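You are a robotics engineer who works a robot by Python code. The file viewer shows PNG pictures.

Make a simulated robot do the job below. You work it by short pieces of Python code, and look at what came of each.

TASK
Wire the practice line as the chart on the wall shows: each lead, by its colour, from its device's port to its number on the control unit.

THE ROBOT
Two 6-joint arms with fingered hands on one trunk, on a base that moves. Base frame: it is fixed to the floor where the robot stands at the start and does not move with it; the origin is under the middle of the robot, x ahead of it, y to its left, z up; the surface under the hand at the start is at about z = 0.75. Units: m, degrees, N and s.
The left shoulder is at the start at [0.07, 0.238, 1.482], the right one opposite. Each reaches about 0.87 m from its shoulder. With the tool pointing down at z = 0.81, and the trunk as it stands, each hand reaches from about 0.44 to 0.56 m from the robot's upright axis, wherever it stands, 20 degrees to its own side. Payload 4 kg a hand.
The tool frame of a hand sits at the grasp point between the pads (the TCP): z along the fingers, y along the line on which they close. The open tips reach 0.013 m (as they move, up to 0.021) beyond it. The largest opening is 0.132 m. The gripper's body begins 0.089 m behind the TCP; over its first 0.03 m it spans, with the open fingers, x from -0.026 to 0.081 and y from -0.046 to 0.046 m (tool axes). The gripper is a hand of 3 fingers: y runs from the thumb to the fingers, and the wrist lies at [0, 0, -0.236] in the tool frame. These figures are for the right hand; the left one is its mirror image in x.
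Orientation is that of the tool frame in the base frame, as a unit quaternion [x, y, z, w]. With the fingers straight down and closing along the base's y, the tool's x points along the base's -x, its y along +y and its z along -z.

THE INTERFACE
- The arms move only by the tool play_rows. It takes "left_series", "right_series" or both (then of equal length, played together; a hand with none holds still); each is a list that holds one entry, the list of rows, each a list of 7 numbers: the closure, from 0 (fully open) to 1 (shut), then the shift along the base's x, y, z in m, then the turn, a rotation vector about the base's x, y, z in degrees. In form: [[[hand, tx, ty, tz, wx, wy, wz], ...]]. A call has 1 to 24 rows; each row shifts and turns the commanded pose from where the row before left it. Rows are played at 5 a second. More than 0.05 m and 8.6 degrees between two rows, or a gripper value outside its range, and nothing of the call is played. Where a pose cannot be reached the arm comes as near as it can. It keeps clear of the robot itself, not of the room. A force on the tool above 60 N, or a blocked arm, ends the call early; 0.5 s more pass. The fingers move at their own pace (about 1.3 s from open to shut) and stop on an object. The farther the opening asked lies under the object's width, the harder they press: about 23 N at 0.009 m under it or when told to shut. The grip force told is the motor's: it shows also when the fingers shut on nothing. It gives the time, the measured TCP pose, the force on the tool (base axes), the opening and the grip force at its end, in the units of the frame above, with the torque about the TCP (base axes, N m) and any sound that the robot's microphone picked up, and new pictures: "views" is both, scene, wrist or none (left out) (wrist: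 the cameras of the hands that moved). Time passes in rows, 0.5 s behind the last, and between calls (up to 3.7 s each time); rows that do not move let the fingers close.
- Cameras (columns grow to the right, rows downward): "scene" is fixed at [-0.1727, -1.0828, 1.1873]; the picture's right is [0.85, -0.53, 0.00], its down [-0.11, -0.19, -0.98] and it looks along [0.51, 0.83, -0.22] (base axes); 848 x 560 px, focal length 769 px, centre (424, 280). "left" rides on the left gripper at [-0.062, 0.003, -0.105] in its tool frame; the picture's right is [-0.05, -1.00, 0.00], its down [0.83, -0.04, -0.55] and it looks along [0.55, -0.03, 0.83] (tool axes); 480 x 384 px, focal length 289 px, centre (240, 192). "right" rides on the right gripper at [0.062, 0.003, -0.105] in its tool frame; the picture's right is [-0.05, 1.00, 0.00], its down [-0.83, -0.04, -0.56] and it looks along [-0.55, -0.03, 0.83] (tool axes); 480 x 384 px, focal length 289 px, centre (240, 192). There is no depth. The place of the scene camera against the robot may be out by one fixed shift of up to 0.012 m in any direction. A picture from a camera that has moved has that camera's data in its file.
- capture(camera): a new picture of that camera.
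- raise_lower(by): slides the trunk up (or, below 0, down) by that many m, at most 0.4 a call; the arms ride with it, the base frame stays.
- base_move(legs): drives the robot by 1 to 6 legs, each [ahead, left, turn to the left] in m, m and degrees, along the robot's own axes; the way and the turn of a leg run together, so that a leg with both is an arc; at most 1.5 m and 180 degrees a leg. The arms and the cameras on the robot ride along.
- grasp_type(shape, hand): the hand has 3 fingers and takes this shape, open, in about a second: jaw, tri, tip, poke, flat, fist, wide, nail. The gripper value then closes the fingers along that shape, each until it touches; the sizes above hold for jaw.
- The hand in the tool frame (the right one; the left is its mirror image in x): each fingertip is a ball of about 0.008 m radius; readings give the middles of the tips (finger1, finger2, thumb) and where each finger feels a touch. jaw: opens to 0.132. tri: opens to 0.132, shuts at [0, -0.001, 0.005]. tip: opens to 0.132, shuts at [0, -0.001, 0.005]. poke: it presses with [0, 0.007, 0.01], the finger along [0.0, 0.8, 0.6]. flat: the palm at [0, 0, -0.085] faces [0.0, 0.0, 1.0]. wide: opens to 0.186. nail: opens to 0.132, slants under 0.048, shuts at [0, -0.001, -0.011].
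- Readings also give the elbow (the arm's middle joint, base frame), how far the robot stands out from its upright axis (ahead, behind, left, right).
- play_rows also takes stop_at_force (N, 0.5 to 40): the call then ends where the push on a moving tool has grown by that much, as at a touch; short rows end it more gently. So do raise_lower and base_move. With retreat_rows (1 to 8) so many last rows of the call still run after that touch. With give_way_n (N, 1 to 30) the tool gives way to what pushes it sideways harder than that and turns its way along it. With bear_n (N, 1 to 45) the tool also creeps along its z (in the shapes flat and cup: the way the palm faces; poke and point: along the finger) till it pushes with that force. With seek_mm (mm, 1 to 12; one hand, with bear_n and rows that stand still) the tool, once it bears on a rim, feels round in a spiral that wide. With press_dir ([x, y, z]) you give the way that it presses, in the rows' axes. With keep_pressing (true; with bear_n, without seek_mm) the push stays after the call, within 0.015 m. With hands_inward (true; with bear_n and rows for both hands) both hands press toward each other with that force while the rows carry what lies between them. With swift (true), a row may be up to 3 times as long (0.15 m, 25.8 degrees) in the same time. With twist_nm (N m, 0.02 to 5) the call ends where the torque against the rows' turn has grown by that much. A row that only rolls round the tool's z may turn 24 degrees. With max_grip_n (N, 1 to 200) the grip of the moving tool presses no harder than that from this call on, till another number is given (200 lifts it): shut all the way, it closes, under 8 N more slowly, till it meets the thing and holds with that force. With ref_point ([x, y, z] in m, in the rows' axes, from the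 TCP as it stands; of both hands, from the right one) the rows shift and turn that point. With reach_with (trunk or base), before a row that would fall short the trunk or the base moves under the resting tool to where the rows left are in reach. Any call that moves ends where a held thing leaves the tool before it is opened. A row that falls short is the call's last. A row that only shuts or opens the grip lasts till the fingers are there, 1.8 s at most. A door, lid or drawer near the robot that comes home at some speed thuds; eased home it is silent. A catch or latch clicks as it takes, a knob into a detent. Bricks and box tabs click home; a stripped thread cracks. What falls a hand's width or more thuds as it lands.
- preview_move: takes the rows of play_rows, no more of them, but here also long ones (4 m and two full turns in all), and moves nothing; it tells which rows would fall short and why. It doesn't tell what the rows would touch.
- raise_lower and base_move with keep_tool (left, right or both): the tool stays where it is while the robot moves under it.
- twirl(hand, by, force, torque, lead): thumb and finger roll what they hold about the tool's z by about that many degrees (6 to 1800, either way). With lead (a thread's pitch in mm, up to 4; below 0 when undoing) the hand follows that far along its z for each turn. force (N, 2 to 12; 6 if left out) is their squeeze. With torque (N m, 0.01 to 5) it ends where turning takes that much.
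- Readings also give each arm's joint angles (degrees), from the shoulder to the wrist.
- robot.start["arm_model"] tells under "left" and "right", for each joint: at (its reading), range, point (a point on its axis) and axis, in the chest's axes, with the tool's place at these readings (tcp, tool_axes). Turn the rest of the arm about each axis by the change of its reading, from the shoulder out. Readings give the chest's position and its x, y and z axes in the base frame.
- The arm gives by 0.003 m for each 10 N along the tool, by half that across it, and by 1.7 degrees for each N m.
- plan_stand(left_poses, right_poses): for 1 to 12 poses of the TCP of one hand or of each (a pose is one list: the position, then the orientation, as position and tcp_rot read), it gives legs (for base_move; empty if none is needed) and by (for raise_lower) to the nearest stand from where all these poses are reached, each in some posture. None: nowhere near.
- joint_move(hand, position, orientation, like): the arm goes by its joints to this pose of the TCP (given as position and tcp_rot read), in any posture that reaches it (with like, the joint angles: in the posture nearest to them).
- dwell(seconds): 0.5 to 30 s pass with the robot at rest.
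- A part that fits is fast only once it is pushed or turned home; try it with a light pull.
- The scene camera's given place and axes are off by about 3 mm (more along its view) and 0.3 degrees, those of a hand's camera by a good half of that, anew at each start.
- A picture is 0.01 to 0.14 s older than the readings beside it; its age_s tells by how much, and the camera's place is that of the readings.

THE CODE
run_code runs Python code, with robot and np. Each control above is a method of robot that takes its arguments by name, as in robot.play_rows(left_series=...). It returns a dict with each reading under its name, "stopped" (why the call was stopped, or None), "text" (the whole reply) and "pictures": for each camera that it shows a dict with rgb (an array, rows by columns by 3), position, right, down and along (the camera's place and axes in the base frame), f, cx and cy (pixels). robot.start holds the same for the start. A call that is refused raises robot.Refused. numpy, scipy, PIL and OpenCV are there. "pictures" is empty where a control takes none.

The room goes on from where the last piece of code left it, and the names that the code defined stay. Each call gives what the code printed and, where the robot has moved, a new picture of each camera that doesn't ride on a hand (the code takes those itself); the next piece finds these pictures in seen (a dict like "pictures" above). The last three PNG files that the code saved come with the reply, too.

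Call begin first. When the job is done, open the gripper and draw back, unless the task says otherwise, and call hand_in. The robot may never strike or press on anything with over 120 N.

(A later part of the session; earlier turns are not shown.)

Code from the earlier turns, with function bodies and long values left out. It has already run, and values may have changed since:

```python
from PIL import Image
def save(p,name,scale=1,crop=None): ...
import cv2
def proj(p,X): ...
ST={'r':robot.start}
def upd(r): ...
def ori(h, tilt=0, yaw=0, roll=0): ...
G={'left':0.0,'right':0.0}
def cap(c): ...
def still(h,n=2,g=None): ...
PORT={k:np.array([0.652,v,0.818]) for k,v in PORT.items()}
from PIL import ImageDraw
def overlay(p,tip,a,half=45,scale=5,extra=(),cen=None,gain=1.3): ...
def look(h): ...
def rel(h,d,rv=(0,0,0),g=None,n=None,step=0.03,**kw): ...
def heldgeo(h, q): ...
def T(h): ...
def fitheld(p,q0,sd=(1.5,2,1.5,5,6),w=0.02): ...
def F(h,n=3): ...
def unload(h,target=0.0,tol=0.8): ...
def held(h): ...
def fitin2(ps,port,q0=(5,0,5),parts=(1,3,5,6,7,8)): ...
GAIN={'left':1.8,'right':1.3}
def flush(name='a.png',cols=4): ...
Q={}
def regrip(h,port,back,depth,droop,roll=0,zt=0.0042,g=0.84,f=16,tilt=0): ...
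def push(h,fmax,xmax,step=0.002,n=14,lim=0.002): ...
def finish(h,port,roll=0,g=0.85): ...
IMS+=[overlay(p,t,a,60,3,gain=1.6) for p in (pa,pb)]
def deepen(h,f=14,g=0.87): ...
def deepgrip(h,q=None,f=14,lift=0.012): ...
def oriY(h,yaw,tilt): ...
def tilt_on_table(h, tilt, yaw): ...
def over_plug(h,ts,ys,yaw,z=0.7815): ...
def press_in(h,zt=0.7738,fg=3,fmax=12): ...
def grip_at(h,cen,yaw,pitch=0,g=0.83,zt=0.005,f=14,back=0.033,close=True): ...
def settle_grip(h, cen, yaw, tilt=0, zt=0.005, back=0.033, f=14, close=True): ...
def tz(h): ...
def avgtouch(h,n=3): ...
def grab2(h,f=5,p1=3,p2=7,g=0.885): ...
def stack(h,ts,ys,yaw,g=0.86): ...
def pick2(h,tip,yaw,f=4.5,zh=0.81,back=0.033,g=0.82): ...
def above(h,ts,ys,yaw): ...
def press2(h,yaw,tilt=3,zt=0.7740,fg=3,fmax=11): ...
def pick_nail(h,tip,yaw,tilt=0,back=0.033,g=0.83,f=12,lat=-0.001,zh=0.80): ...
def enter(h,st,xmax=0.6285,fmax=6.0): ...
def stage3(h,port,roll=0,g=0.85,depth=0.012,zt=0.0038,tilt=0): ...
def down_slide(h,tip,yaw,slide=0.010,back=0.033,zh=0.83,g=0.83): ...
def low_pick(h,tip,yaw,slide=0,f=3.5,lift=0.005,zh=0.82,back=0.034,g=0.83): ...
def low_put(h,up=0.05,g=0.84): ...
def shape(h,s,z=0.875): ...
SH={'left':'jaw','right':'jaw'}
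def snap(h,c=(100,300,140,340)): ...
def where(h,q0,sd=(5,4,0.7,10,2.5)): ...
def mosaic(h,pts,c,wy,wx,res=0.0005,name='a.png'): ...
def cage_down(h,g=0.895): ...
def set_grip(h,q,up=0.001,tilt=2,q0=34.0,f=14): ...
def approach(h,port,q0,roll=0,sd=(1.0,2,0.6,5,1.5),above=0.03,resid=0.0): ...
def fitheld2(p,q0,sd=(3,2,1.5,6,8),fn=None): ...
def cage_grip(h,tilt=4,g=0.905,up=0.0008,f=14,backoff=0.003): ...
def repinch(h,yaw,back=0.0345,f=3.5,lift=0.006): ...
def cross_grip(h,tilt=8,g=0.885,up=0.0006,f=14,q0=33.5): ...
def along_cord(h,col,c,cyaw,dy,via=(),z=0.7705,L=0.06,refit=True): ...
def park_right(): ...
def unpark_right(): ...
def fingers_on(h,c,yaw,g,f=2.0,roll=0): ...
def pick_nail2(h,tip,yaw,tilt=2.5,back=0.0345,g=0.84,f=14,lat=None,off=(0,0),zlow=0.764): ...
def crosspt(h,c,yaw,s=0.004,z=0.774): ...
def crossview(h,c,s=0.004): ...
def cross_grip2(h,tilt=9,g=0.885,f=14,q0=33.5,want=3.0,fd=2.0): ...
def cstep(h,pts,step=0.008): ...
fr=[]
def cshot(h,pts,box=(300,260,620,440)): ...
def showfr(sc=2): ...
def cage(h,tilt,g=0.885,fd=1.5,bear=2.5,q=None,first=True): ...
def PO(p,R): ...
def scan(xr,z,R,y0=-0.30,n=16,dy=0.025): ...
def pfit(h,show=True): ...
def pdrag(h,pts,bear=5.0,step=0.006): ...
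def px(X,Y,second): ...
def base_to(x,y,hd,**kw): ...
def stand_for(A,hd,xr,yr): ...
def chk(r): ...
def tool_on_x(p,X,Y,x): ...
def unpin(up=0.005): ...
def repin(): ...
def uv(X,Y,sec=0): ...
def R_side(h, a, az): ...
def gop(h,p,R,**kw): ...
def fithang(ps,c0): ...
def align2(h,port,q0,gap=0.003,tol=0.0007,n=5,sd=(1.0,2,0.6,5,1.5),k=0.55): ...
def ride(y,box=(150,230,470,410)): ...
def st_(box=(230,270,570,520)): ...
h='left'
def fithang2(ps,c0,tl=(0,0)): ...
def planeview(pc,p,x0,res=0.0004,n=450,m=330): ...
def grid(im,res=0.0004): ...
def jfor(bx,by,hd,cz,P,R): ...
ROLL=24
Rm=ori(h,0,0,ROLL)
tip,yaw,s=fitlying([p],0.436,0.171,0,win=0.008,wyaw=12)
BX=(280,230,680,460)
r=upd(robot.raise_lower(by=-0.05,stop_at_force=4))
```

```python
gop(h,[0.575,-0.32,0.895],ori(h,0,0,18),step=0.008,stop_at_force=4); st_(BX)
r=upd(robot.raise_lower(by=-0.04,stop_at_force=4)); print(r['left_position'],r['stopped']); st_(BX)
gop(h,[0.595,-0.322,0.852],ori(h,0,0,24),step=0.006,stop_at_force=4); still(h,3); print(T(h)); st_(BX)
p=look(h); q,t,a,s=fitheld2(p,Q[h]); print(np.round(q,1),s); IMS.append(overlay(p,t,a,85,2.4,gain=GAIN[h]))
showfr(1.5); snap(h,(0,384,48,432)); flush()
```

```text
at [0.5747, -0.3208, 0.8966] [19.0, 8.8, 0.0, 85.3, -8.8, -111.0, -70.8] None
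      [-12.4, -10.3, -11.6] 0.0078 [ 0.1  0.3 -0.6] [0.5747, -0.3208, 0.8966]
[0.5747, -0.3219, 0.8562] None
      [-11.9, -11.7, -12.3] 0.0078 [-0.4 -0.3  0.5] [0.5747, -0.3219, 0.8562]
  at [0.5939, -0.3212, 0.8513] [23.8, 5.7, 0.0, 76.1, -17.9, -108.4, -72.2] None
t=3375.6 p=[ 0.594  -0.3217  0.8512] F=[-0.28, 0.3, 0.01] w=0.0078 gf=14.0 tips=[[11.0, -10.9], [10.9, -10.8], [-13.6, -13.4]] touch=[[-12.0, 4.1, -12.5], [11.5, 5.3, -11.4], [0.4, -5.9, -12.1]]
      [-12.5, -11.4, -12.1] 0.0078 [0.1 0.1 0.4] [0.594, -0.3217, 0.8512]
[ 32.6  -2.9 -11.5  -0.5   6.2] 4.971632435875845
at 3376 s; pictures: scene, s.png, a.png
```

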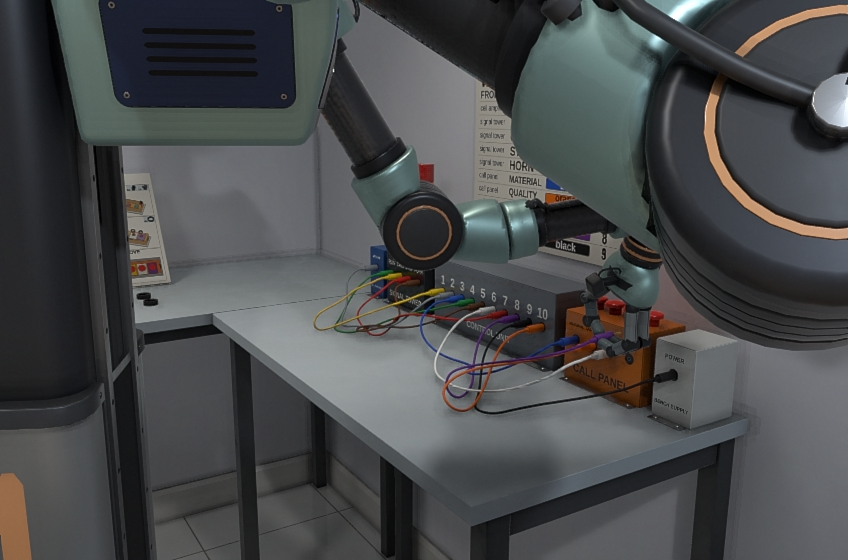

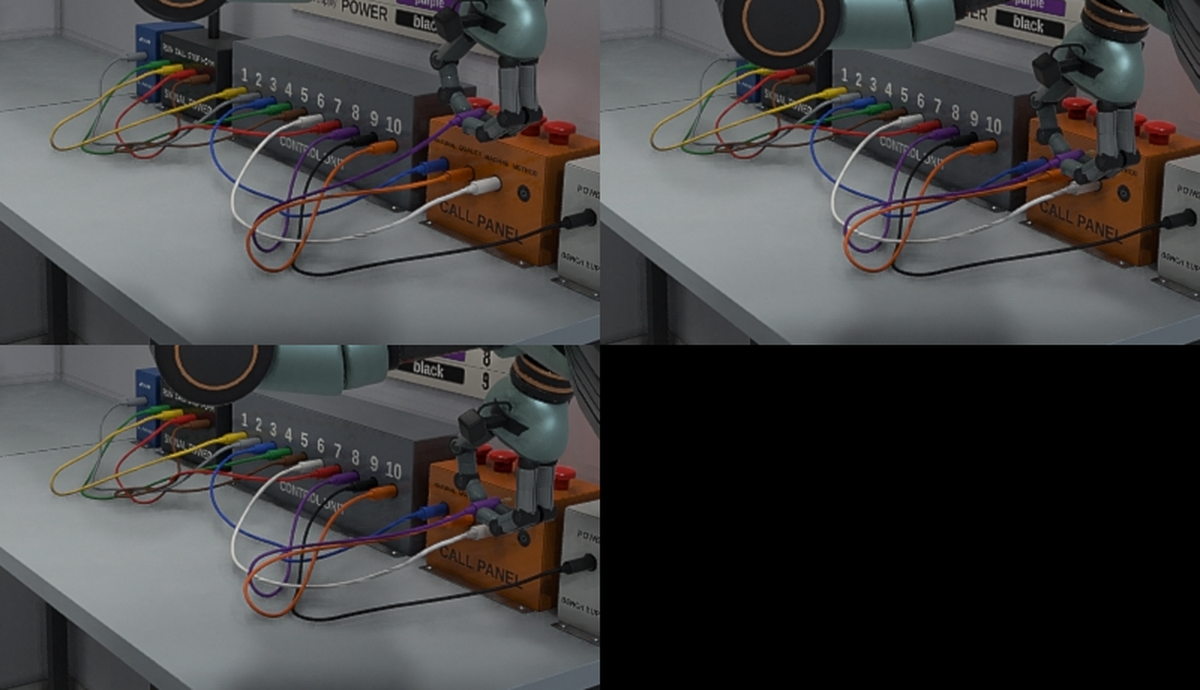

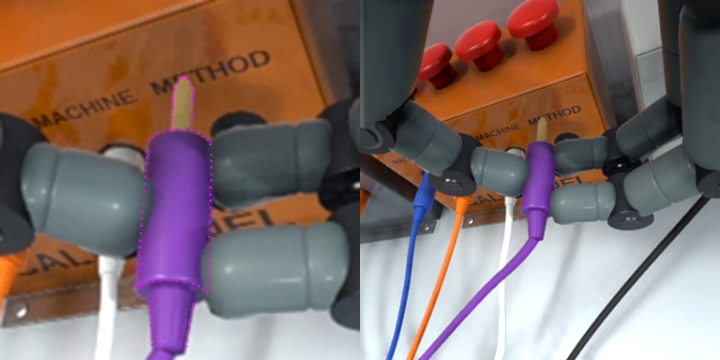

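```python
print(avgtouch(h,8), np.round(np.array(ST['r'][h+'_fingertips'])*1000,1))
p=look(h)
for pq in (-3,0,3,6,9):
    qq,t_,a_,s_=fitheld(p,[33,-2.9,-11.3,-0.5,pq],sd=(3,2,1.5,6,0.3)); print(np.round(qq,1),round(s_,2))
sc_=cap('scene'); 
for pq in (0,6):
    t_,a_=heldgeo(h,[33,-2.9,-11.3,-0.5,pq]); t_=p['tcp']+p['R'].apply(t_); a_=p['R'].apply(a_)
    c=proj(sc_,t_-a_*0.03); x0,y0=int(c[0]-35),int(c[1]-35)
    im=Image.fromarray(np.clip(sc_['rgb']*1.6,0,255).astype(np.uint8)).crop((x0,y0,x0+70,y0+70)).resize((630,630),Image.BICUBIC); d=ImageDraw.Draw(im)
    for sft in (0,):
        A=(proj(sc_,t_)-[x0,y0])*9; B=(proj(sc_,t_-a_*0.06)-[x0,y0])*9; d.line([*A,*B],fill=(0,255,0))
    IMS.append(np.array(im))
save(np.hstack(IMS),'a.png'); IMS.clear()
```

```text
(array([-11.9, -10.9, -12. ]), np.float64(7.8)) [[-12.2  11.  -10.9]
 [ 11.9  10.9 -10.8]
 [ -0.4 -13.6 -13.4]]
[ 31.4  -2.9 -14.   -0.8  -2.9] 4.39
[ 31.3  -2.8 -13.5  -0.7   0.1] 4.56
[ 31.1  -2.8 -13.5  -0.5   3.2] 4.78
[ 32.4  -2.9 -11.8  -0.5   6. ] 4.93
[ 32.   -2.9 -11.5  -0.3   9. ] 4.81
at 3378 s; pictures: scene, a.png
```

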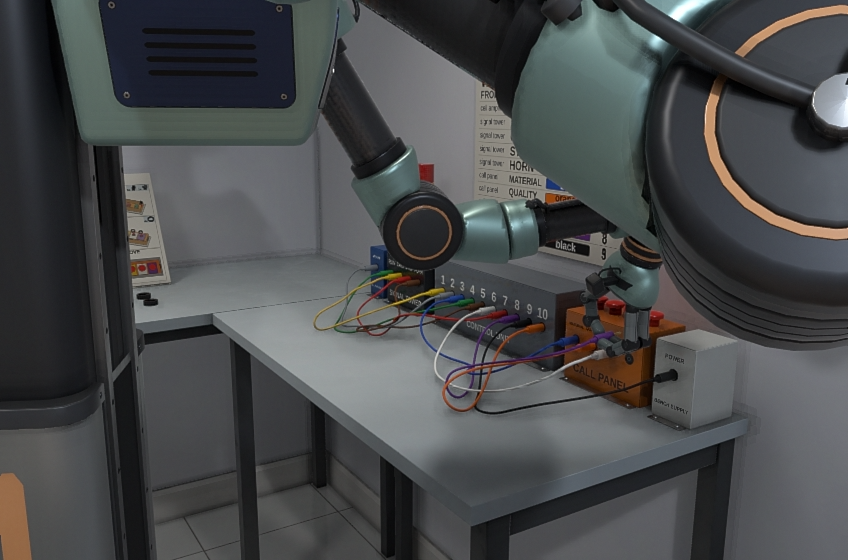

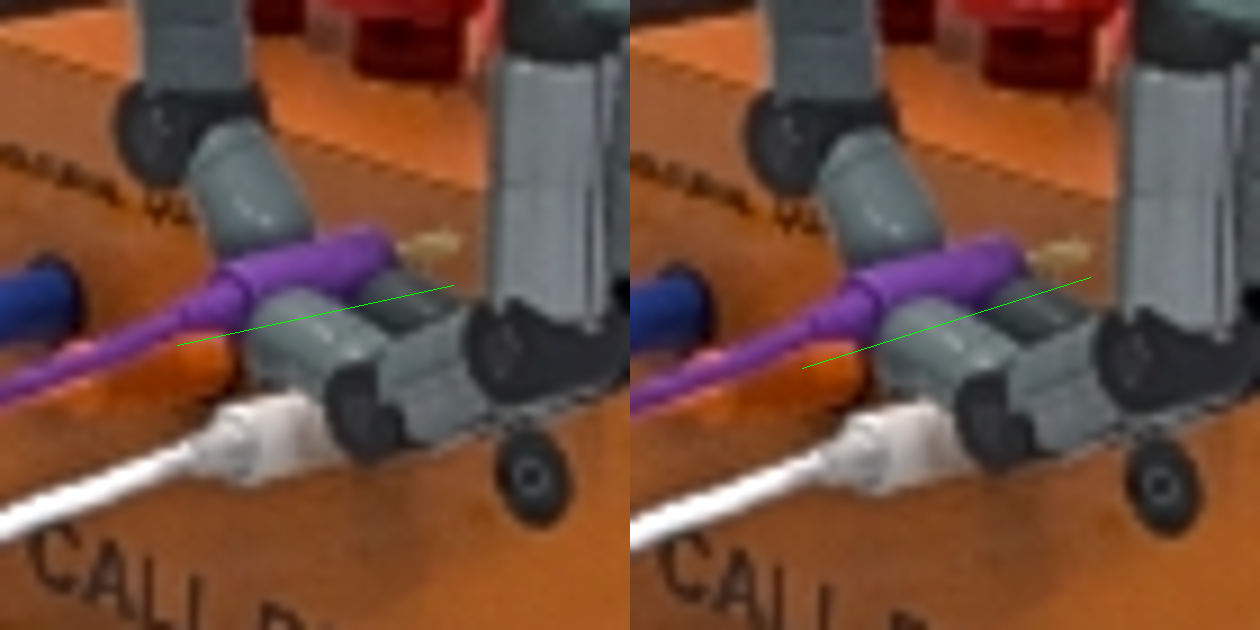

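```python
q=np.array([32.8,-2.9,-11.5,-0.5,3.0]); Q[h]=q
st=approach(h,'METHOD',q,ROLL,sd=(1.0,2,0.6,5,1.0),above=0.032,resid=2.0)
st=align2(h,'METHOD',Q[h],sd=(1.0,2,0.6,5,1.0)); print(T(h))
def sczoom(X,hw=25,sc=12):
    s_=cap('scene'); c=proj(s_,X); x0,y0=int(c[0]-hw),int(c[1]-hw-5)
    return np.array(Image.fromarray(np.clip(s_['rgb']*1.7,0,255).astype(np.uint8)).crop((x0,y0,x0+2*hw,y0+2*hw)).resize((2*hw*sc,)*2,Image.BICUBIC))
save(sczoom(PORT['METHOD']-[0.01,0,0]),'s.png'); flush()
```

```text
align [ 32.3  -2.8 -11.9  -0.3   4.6] d [ 8.9 -0.5 -1.7] ax [-1.8  3.1] 4.94 0.94
  align [ 32.6  -2.7 -11.9  -0.8   3.8] d [3.5 0.  1. ] ax [-1.1  2.7] 4.79 0.93
  align [ 32.1  -2.6 -12.   -0.8   5.3] d [ 3.5  0.4 -0.9] ax [-1.5  4. ] 4.94 0.86
  align [ 32.1  -2.8 -12.1  -0.6   4.8] d [ 2.8 -0.8 -0.1] ax [-1.6  3.5] 4.91 0.85
  align [ 31.9  -2.7 -12.3  -0.5   5.2] d [2.5 0.7 0.2] ax [0.1 3.7] 5.01 0.81
  align [ 31.9  -2.7 -12.3  -0.5   5.2] d [2.5 0.9 0.1] X [ 0.65   -0.3229  0.821 ] tcp [ 0.6154 -0.3213  0.8063] 5.03 0.8
  align [ 31.9  -2.7 -12.3  -0.5   5.2] d [2.5 0.9 0.3] X [ 0.65   -0.3229  0.8211] tcp [ 0.6154 -0.3213  0.8063] 4.97 0.81
  align [ 31.9  -2.8 -12.3  -0.6   5.2] d [ 3.1 -0.2 -0. ] X [ 0.65   -0.3225  0.8216] tcp [ 0.6147 -0.3198  0.8071] 5.17 0.88
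t=3387.9 p=[ 0.6148 -0.3197  0.8069] F=[0.48, 0.35, 0.0] w=0.0066 gf=14.0 tips=[[11.0, -10.9], [10.9, -10.8], [-13.6, -13.4]] touch=[[-12.0, 4.7, -10.7], [11.7, 4.9, -10.9], [0.1, -6.9, -12.0]]
at 3388 s; pictures: scene, s.png, a.png
```

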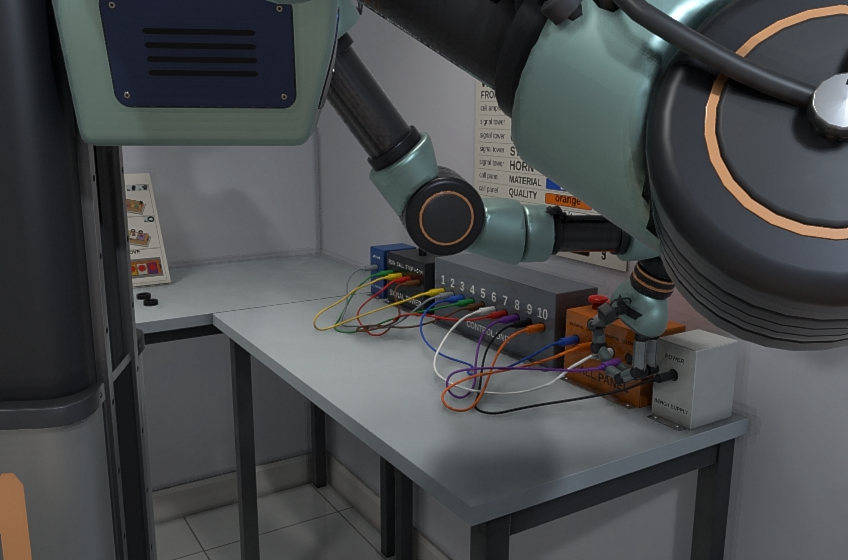

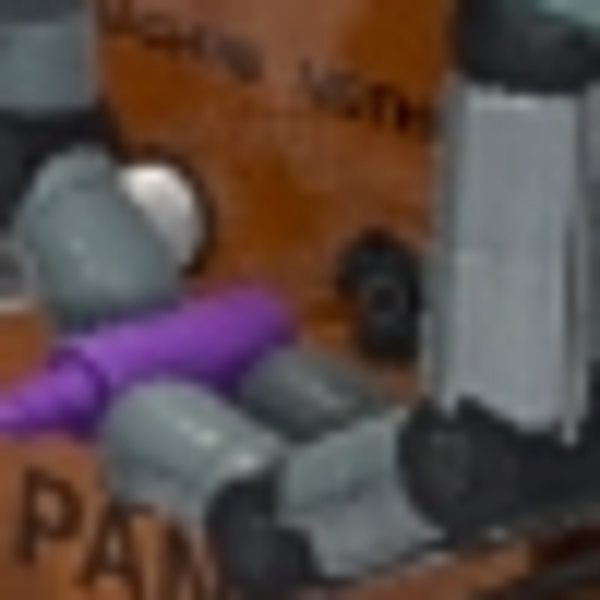

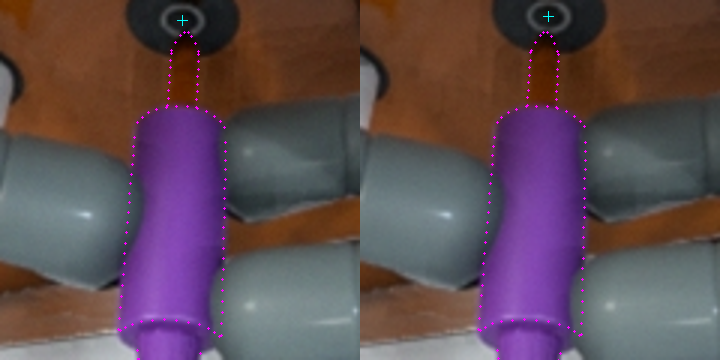

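```python
sn,dep=enter(h,st,xmax=0.626,fmax=5.5); print(sn,dep,T(h)); save(sczoom(PORT['METHOD']-[0.01,0,0]),'s.png'); flush()
```

```text
push [-0.25 -0.25  0.29] 0.62 14.0 
   push [-0.55 -0.55 -0.24] 0.6222 14.3 
   push [-3.47  0.39  1.24] 0.6232 14.1 
   push [-4.95 -0.04  0.31] 0.6234 13.3 
   push [-7.27 -0.16  1.3 ] 0.624 14.0 
  depth 6.6
  in hand [ 31.6  -2.9 -12.4  -0.    7.9]
False 0.006359573444946698 t=3393.8 p=[ 0.624  -0.32    0.8069] F=[-7.27, -0.16, 1.3] w=0.0065 gf=14.0 tips=[[9.7, -11.1], [10.9, -10.8], [-13.6, -13.4]] touch=[[-11.9, 5.1, -11.0], [11.5, 5.5, -10.9], [-0.7, -6.8, -11.6]]
at 3394 s; pictures: scene, s.png, a.png
```

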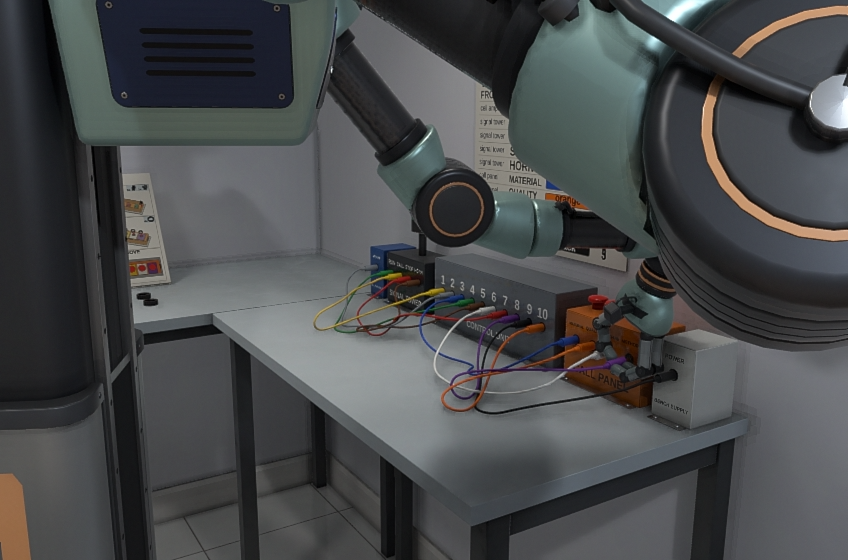

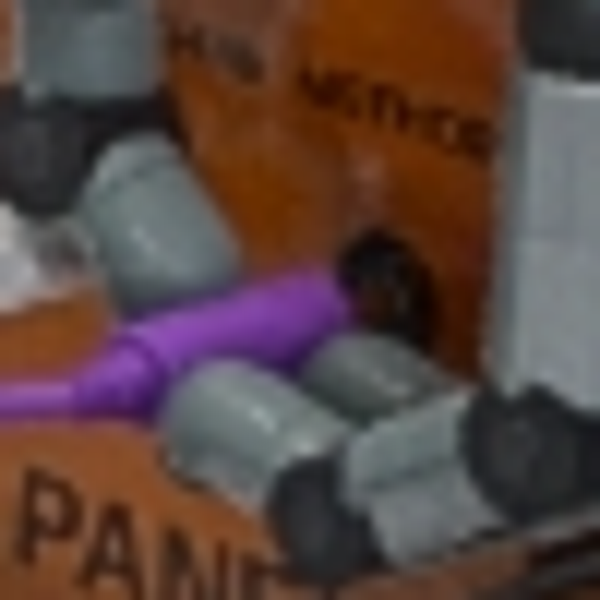

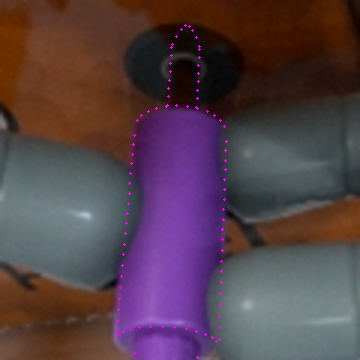

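```python
print(unload(h,-2.0,0.8))
up=Rm.apply([0,0,-1])
for i in range(3):
    rel(h,[0,0,0.0012],n=1); f=F(h,3); p=look(h); q,t,a,s=fitheld(p,[31.8,-2.8,-12,0,4],sd=(2,2,0.7,5,4)); print(f,np.round(p['tcp'],4),np.round(q,1),np.round(t,4),np.round(np.degrees(a[1:]),1),round(s,2),tz(h))
    if f[2]<-1.5 or np.degrees(a[2])<1.5: break
IMS.append(overlay(p,t,a,60,3,gain=GAIN[h])); save(sczoom(PORT['METHOD']-[0.01,0,0]),'s.png'); flush()
```

```text
[-1.2  -0.08  0.23]
[-3.16 -0.69 -1.26] [ 0.6247 -0.3193  0.8085] [ 31.8  -2.8 -12.1   0.9   4.6] [ 0.6568 -0.3224  0.8222] [-1.1  2.5] 4.64 [-11.6, -10.7, -12.1]
[-2.42 -0.88 -2.17] [ 0.625  -0.3198  0.8095] [ 31.9  -2.7 -12.1   2.4   3. ] [ 0.6572 -0.3233  0.8219] [-1.8  0.4] 4.63 [-12.0, -10.3, -12.5]
at 3403 s; pictures: scene, s.png, a.png
```

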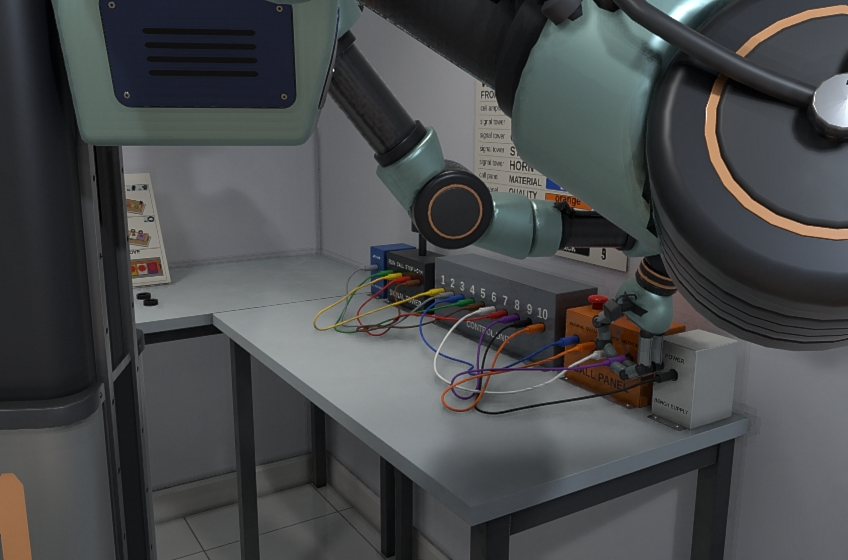

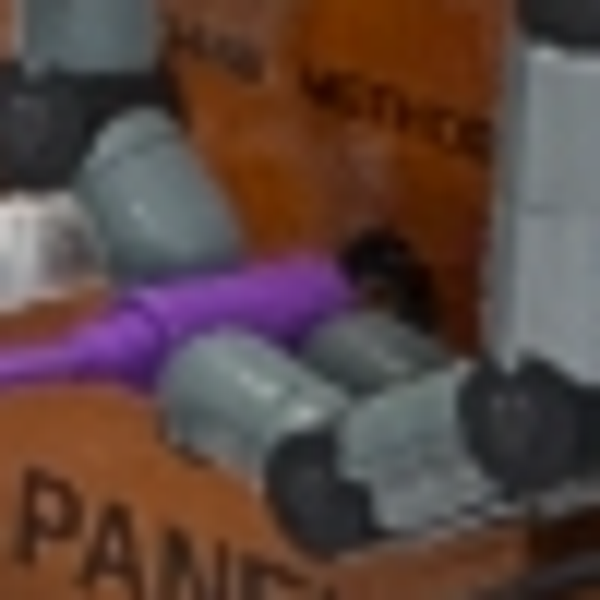

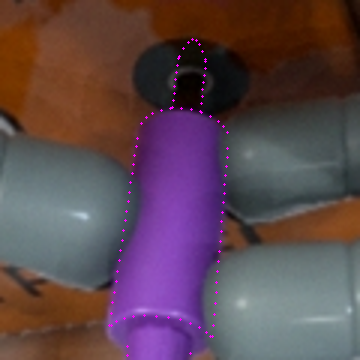

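```python
rel(h,[0,-0.0007,-0.0006],n=1)
sn,f,x=push(h,6.0,0.6268,step=0.0015,lim=0.001)
p=look(h); q,t,a,s=fitheld(p,q,sd=(2,2,0.7,5,4)); print(f,np.round(p['tcp'],4),np.round(q,1),np.round(t,4),np.round(np.degrees(a[1:]),1),round(s,2),T(h))
IMS.append(overlay(p,t,a,60,3,gain=GAIN[h])); save(sczoom(PORT['METHOD']-[0.01,0,0]),'s.png'); flush()
```

```text
push [-3.63  0.31 -0.98] 0.626 14.1 
   push [-3.23 -0.16 -0.95] 0.6277 14.5 
[-3.23 -0.16 -0.95] [ 0.6278 -0.3191  0.8081] [ 31.2  -2.8 -12.5   0.7   2.1] [ 0.6594 -0.3216  0.821 ] [0.2 0.4] 4.46 t=3405.2 p=[ 0.6277 -0.3195  0.8088] F=[-3.23, -0.16, -0.95] w=0.0068 gf=14.5 tips=[[9.7, -11.1], [10.6, -11.3], [-12.4, -11.0]] touch=[[-10.9, 4.4, -11.2], [11.6, 4.7, -10.5], [0.7, -7.5, -12.3]]
at 3405 s; pictures: scene, s.png, a.png
```

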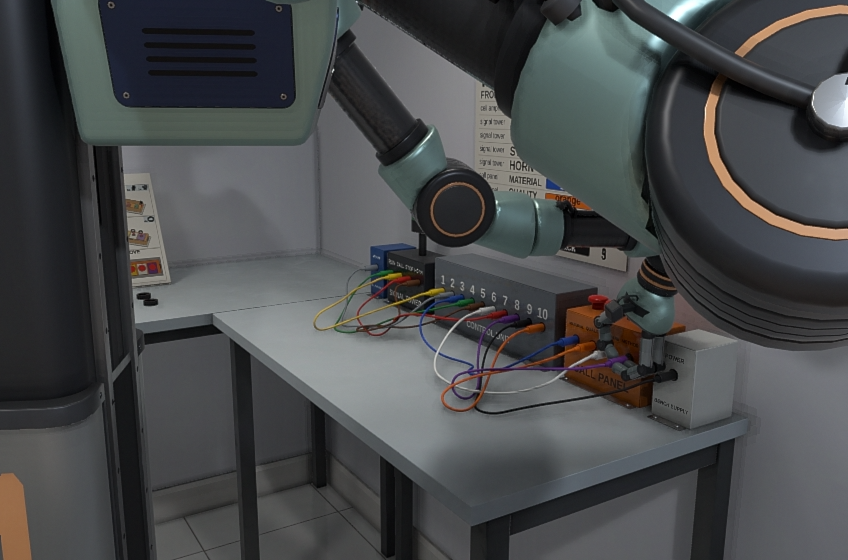

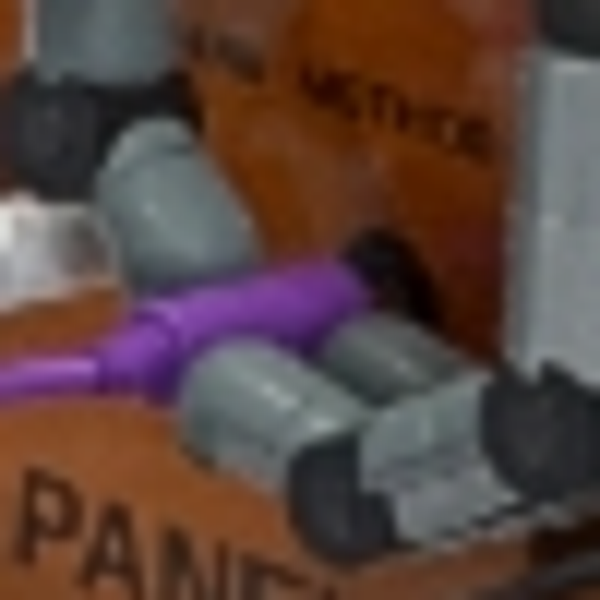

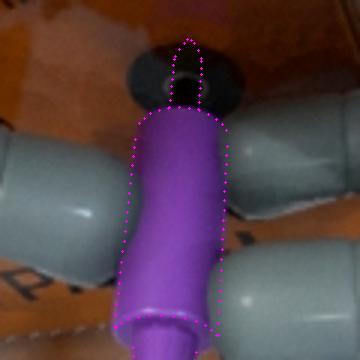

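```python
print(unload(h)); 
q_=regrip(h,'METHOD',0.0405,0.010,1,ROLL,g=0.865,f=20,zt=-0.0108,tilt=3.5)
print(avgtouch(h,3)); p=look(h); q,t,a,s=fitheld(p,q_,sd=(2,2,0.7,5,4)); print(np.round(p['tcp'],4),np.round(q,1),np.round(t,4),np.round(np.degrees(a[1:]),1),round(s,2))
IMS.append(overlay(p,t,a,60,3,gain=GAIN[h])); save(sczoom(PORT['METHOD']-[0.01,0,0]),'s.png'); flush()
```

```text
[-0.32  0.81  0.46]
  regrip [ 39.9  -3.1 -13.7   0.7  -1.8] 5.34 tcp [ 0.6189 -0.3209  0.8078] e [-0.4 -1.1  0.3]
  regrip [ 40.4  -2.1 -14.    0.8  -1.7] 5.3 tcp [ 0.6178 -0.3193  0.8081] e [-0.1 -0.1 -0. ]
   t=3412.7 p=[ 0.6185 -0.3192  0.8094] F=[0.11, -0.46, 0.12] w=0.0054 gf=15.4 tips=[[8.2, -10.8], [9.8, -10.3], [-13.3, -11.5]] touch=[[-10.1, 2.1, -10.9], [12.2, 4.8, -11.0], [-0.1, -8.0, -12.2]]
(array([-12.1, -11. , -12.1]), np.float64(4.5))
[ 0.6177 -0.3196  0.8082] [ 41.2  -2.7 -13.7   1.6  -1.3] [ 0.6581 -0.3231  0.8234] [-0.8  1.8] 4.13
at 3414 s; pictures: scene, s.png, a.png
```

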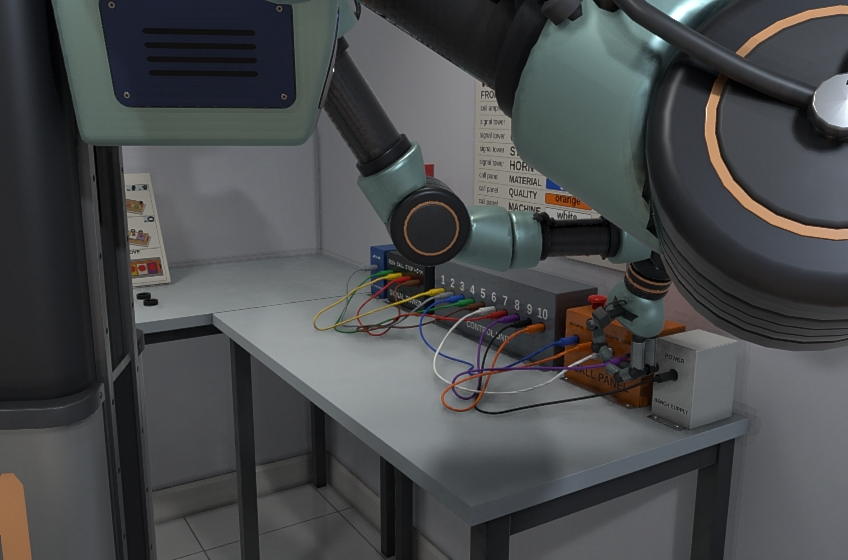

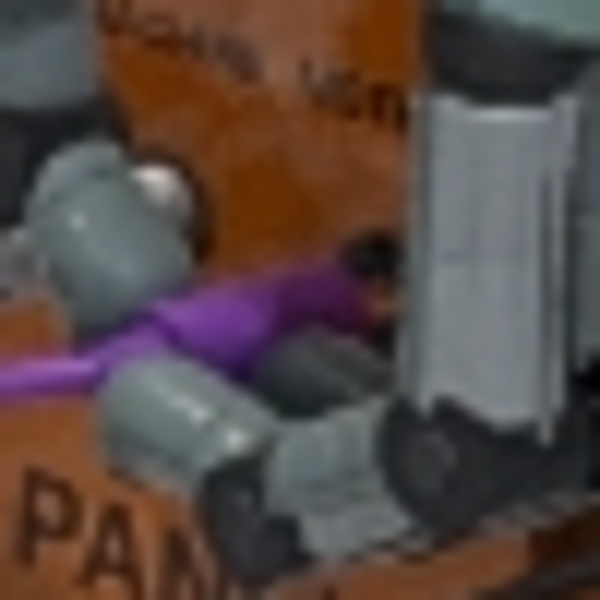

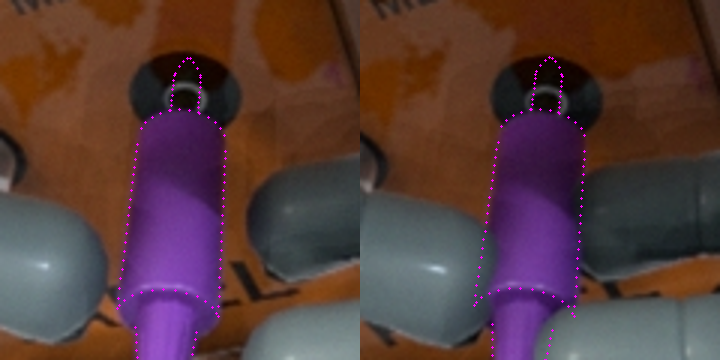

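```python
sn,f,x=push(h,20,0.631,lim=0.0015)
if sn:
    rel(h,[0.003,0,0],n=2); f=F(h,2); p=look(h); print('  SNAP, seated',f,p['tcp'])
print(sn,T(h)); snap(h); save(sczoom(PORT['METHOD']-[0.01,0,0]),'s.png'); flush()
```

```text
push [-2.45 -0.74  0.19] 0.6187 19.7 
   push [-3.39 -0.22 -0.05] 0.6186 19.7 
   push [-6.26 -0.5   0.54] 0.6203 20.0 
   push [-7.51  0.34  0.42] 0.6216 20.0 
   push [-9.18  0.04  0.46] 0.6216 20.4 
   push [-12.64   0.35   1.89] 0.6232 20.2 
   push [-9.85 -0.31  0.48] 0.626 20.1 ['heard: snap']
  SNAP, seated [-14.17   0.39  -0.33] [ 0.6269 -0.3204  0.8085]
True t=3422.1 p=[ 0.628  -0.3202  0.8088] F=[-14.17, 0.39, -0.33] w=0.0043 gf=20.5 tips=[[8.2, -10.8], [9.4, -9.8], [-12.7, -11.7]] touch=[[-9.8, 2.0, -11.6], [11.5, 5.0, -10.4], [-0.5, -7.6, -12.1]]
at 3422 s; pictures: scene, s.png, a.png
```

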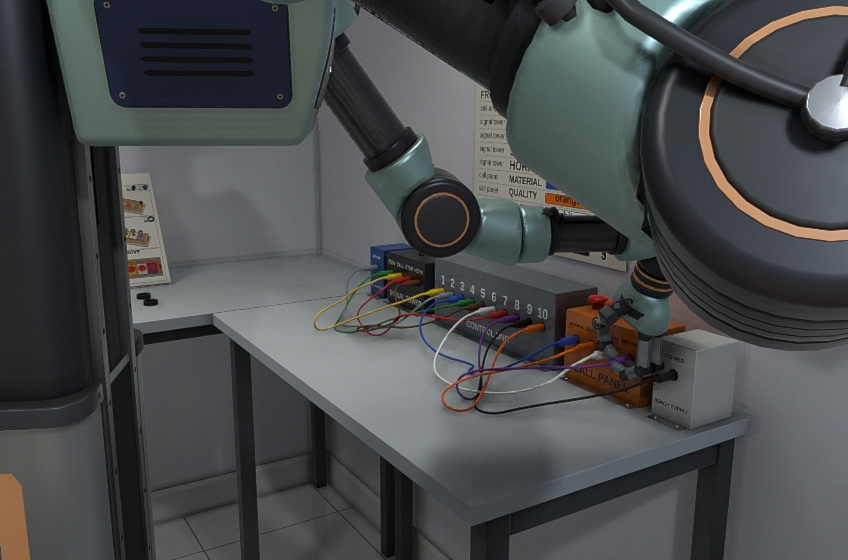

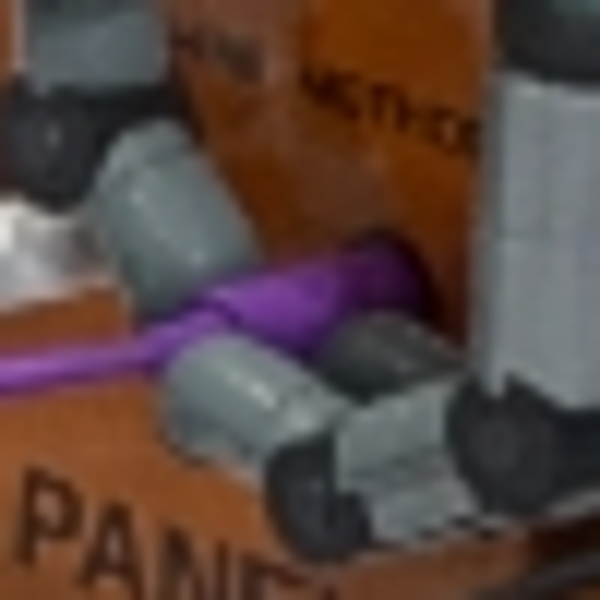

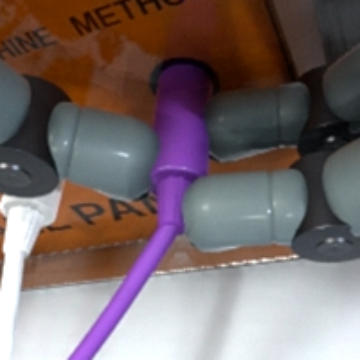

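```python
finish(h,'METHOD',ROLL,g=0.86); snap(h,(0,384,48,432)); flush(); print(T(h))
```

```text
final depth/yaw/pitch [20.7 -1.3  3.4] 4.89
t=3428.3 p=[ 0.597  -0.3296  0.856 ] F=[0.17, 0.34, -0.25] w=0.0187 gf=0.1 tips=[[18.0, -11.4], [16.9, -11.4], [-17.8, -12.2]] touch=None
at 3428 s; pictures: scene, a.png
```

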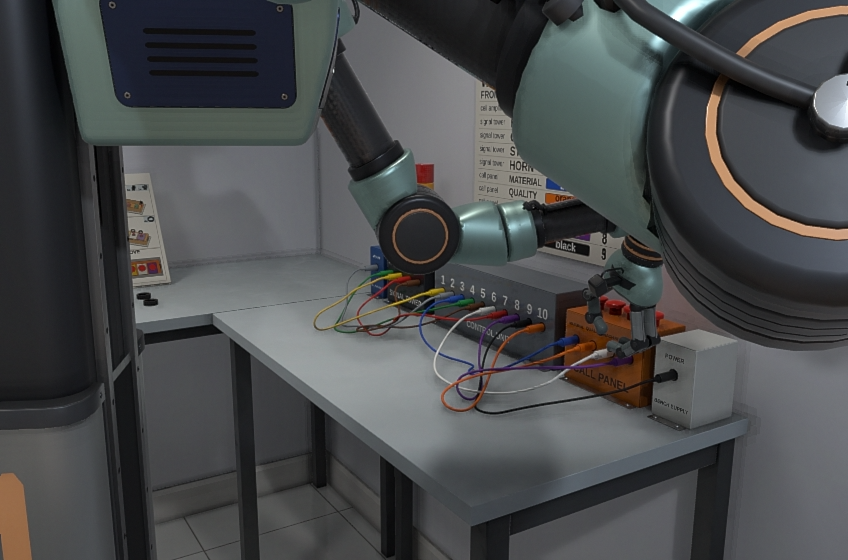

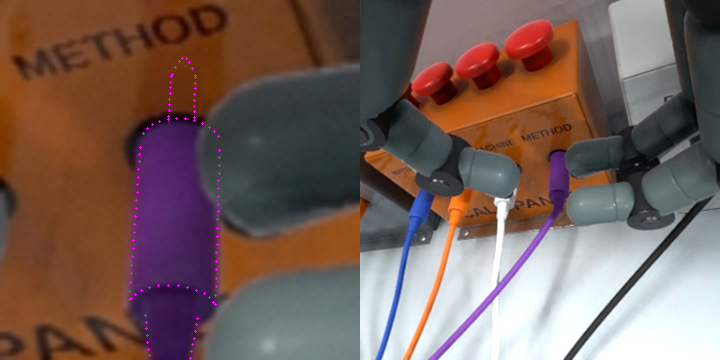

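```python
gop(h,[0.575,-0.33,0.885],ori(h,0,0,8),step=0.012)
r=upd(robot.raise_lower(by=0.02))
upd(robot.grasp_type(shape='jaw',hand=h)); G[h]=0; SH[h]='jaw'
FIN={}
def inspect_(names):
    still(h,2); p=look(h)
    for n in names:
        qq,t,a,s=fitin2([p],n,(18,0,0)); FIN[n]=(np.round(qq,1),round(s,2)); print('   ',n,FIN[n])
        im=overlay(p,t,a,42,4.3,gain=GAIN[h]*1.15); im=np.ascontiguousarray(im); cv2.putText(im,n,(5,350),cv2.FONT_HERSHEY_SIMPLEX,0.8,(255,255,0),2); IMS.append(im)
    return p
gop(h,[0.59,-0.375,0.895],ori(h,0,0)); pA=inspect_(['POWER','METHOD'])
gop(h,[0.59,-0.25,0.895],ori(h,0,0)); pB=inspect_(['MACHINE','QUALITY','MATERIAL'])
flush(cols=3); save(np.hstack([np.clip(p['rgb'][::-1,::-1]*GAIN[h],0,255).astype(np.uint8) for p in (pB,pA)]),'b.png',1.5)
```

```text
at [0.5752, -0.3278, 0.8836] [17.9, 14.6, 0.0, 92.5, 6.9, -113.3, -67.2] None
  at [0.5907, -0.3737, 0.8943] [21.5, 12.6, 0.0, 87.1, 12.2, -108.9, -65.6] None
    POWER (array([21. ,  0.6,  6.7]), np.float64(5.31))
    METHOD (array([20.8, -0.7,  4.8]), np.float64(5.59))
  at [0.5871, -0.2498, 0.8954] [11.3, 34.4, 0.0, 92.1, 34.5, -102.6, -63.7] None
    MACHINE (array([20.7,  2.7,  2.5]), np.float64(4.94))
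    QUALITY (array([20.6,  1.7,  2. ]), np.float64(5.02))
    MATERIAL (array([21.8, -0.8,  5.4]), np.float64(6.69))
at 3435 s; pictures: scene, a.png, b.png
```

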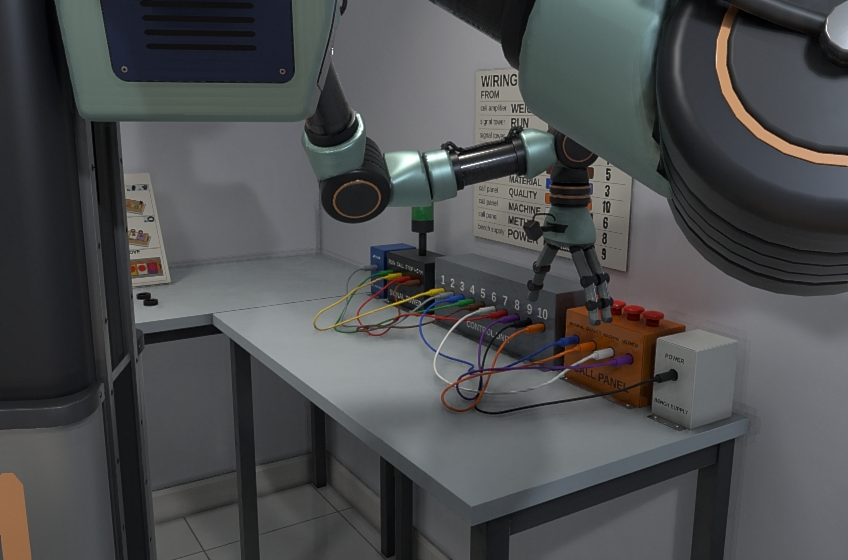

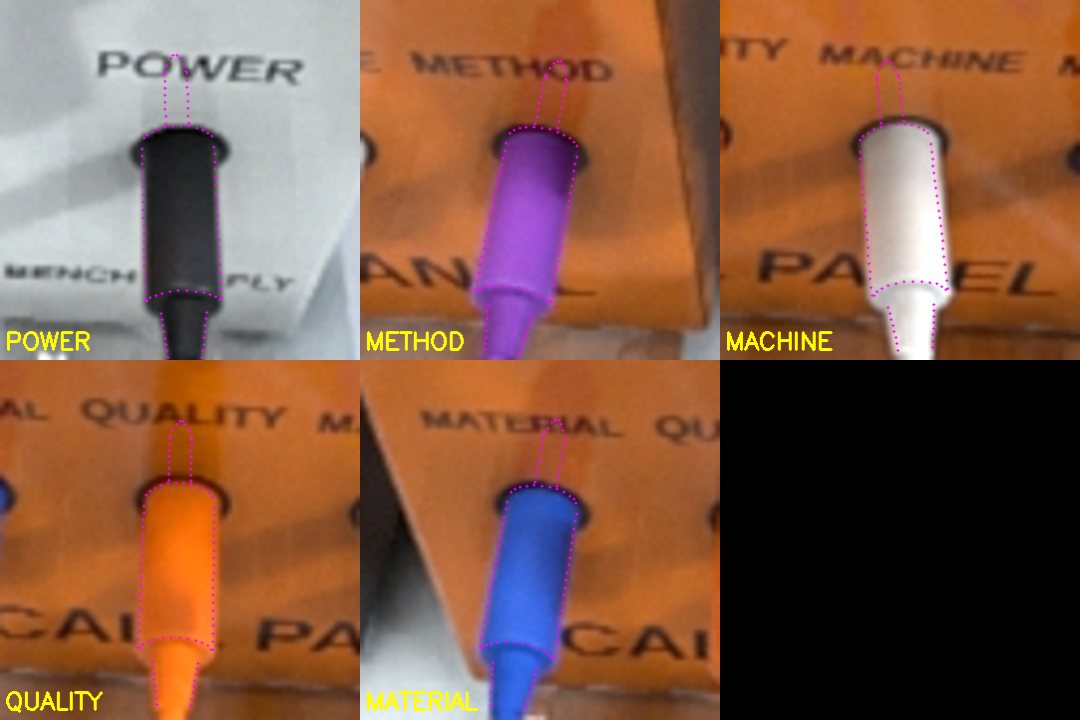

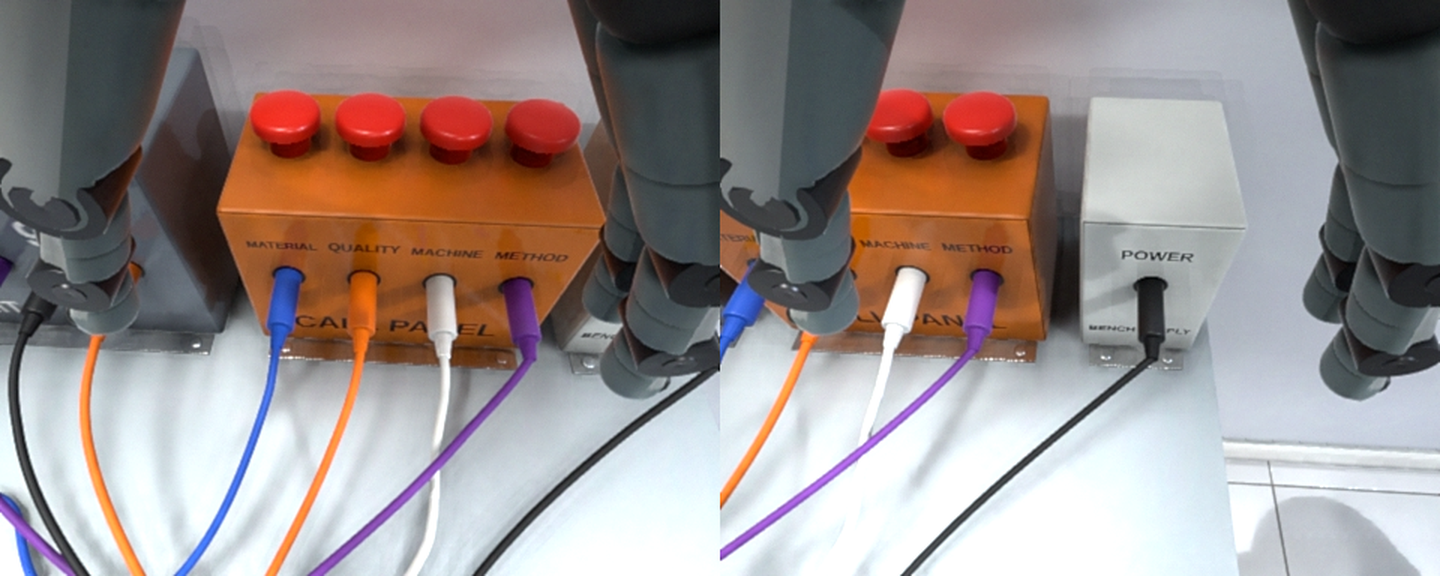

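```python
gop(h,[0.56,-0.27,0.90],ori(h,0,-15))
r=base_to(-0.01,-0.38,0); print(r['left_position'])
gop(h,[0.585,-0.09,0.895],ori(h,0,0)); pC=inspect_(['10','9','8'])
r=base_to(-0.01,-0.26,0); gop(h,[0.585,0.028,0.895],ori(h,0,0)); pD=inspect_(['7','6','5','4'])
r=base_to(-0.01,-0.14,0); gop(h,[0.585,0.148,0.895],ori(h,0,0)); pE=inspect_(['3','2','1'])
flush(cols=5); save(np.hstack([np.clip(p['rgb'][::-1,::-1]*GAIN[h],0,255).astype(np.uint8)[:,80:400] for p in (pE,pD,pC)]),'b.png',1.6)
```

```text
at [0.5603, -0.2706, 0.9006] [8.1, 32.5, 0.0, 99.1, 33.7, -105.4, -74.7] None
base [-0.0117, -0.3816, -0.2] None
[0.441, 0.0155, 0.899]
  at [0.584, -0.0929, 0.8977] [35.1, 6.7, 0.0, 67.4, 5.5, -102.8, -92.4] None
    10 (array([18.7,  2.1,  1.5]), np.float64(5.85))
    9 (array([21.1,  1.3,  8.3]), np.float64(4.11))
    8 (array([18.7,  1.7,  0. ]), np.float64(4.56))
base [-0.0067, -0.2615, 0.0] None
  at [0.5846, 0.0292, 0.896] [34.8, 6.6, 0.0, 67.5, 5.5, -102.2, -92.3] None
    7 (array([19.6,  4.2,  3.5]), np.float64(5.11))
    6 (array([20.4,  6.4, 23.7]), np.float64(3.71))
    5 (array([20.8,  2.7,  6.7]), np.float64(4.13))
    4 (array([20.6,  2.7,  6.1]), np.float64(4.43))
base [-0.012, -0.1353, 0.1] None
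  at [0.5843, 0.1469, 0.8961] [35.0, 6.1, 0.0, 67.3, 5.1, -102.2, -92.1] None
    3 (array([18. ,  2.4,  0.3]), np.float64(4.91))
    2 (array([17.6,  0.7,  1.8]), np.float64(3.28))
    1 (array([17.7,  1.6,  0.4]), np.float64(5.6))
at 3446 s; pictures: scene, a.png, b.png
```

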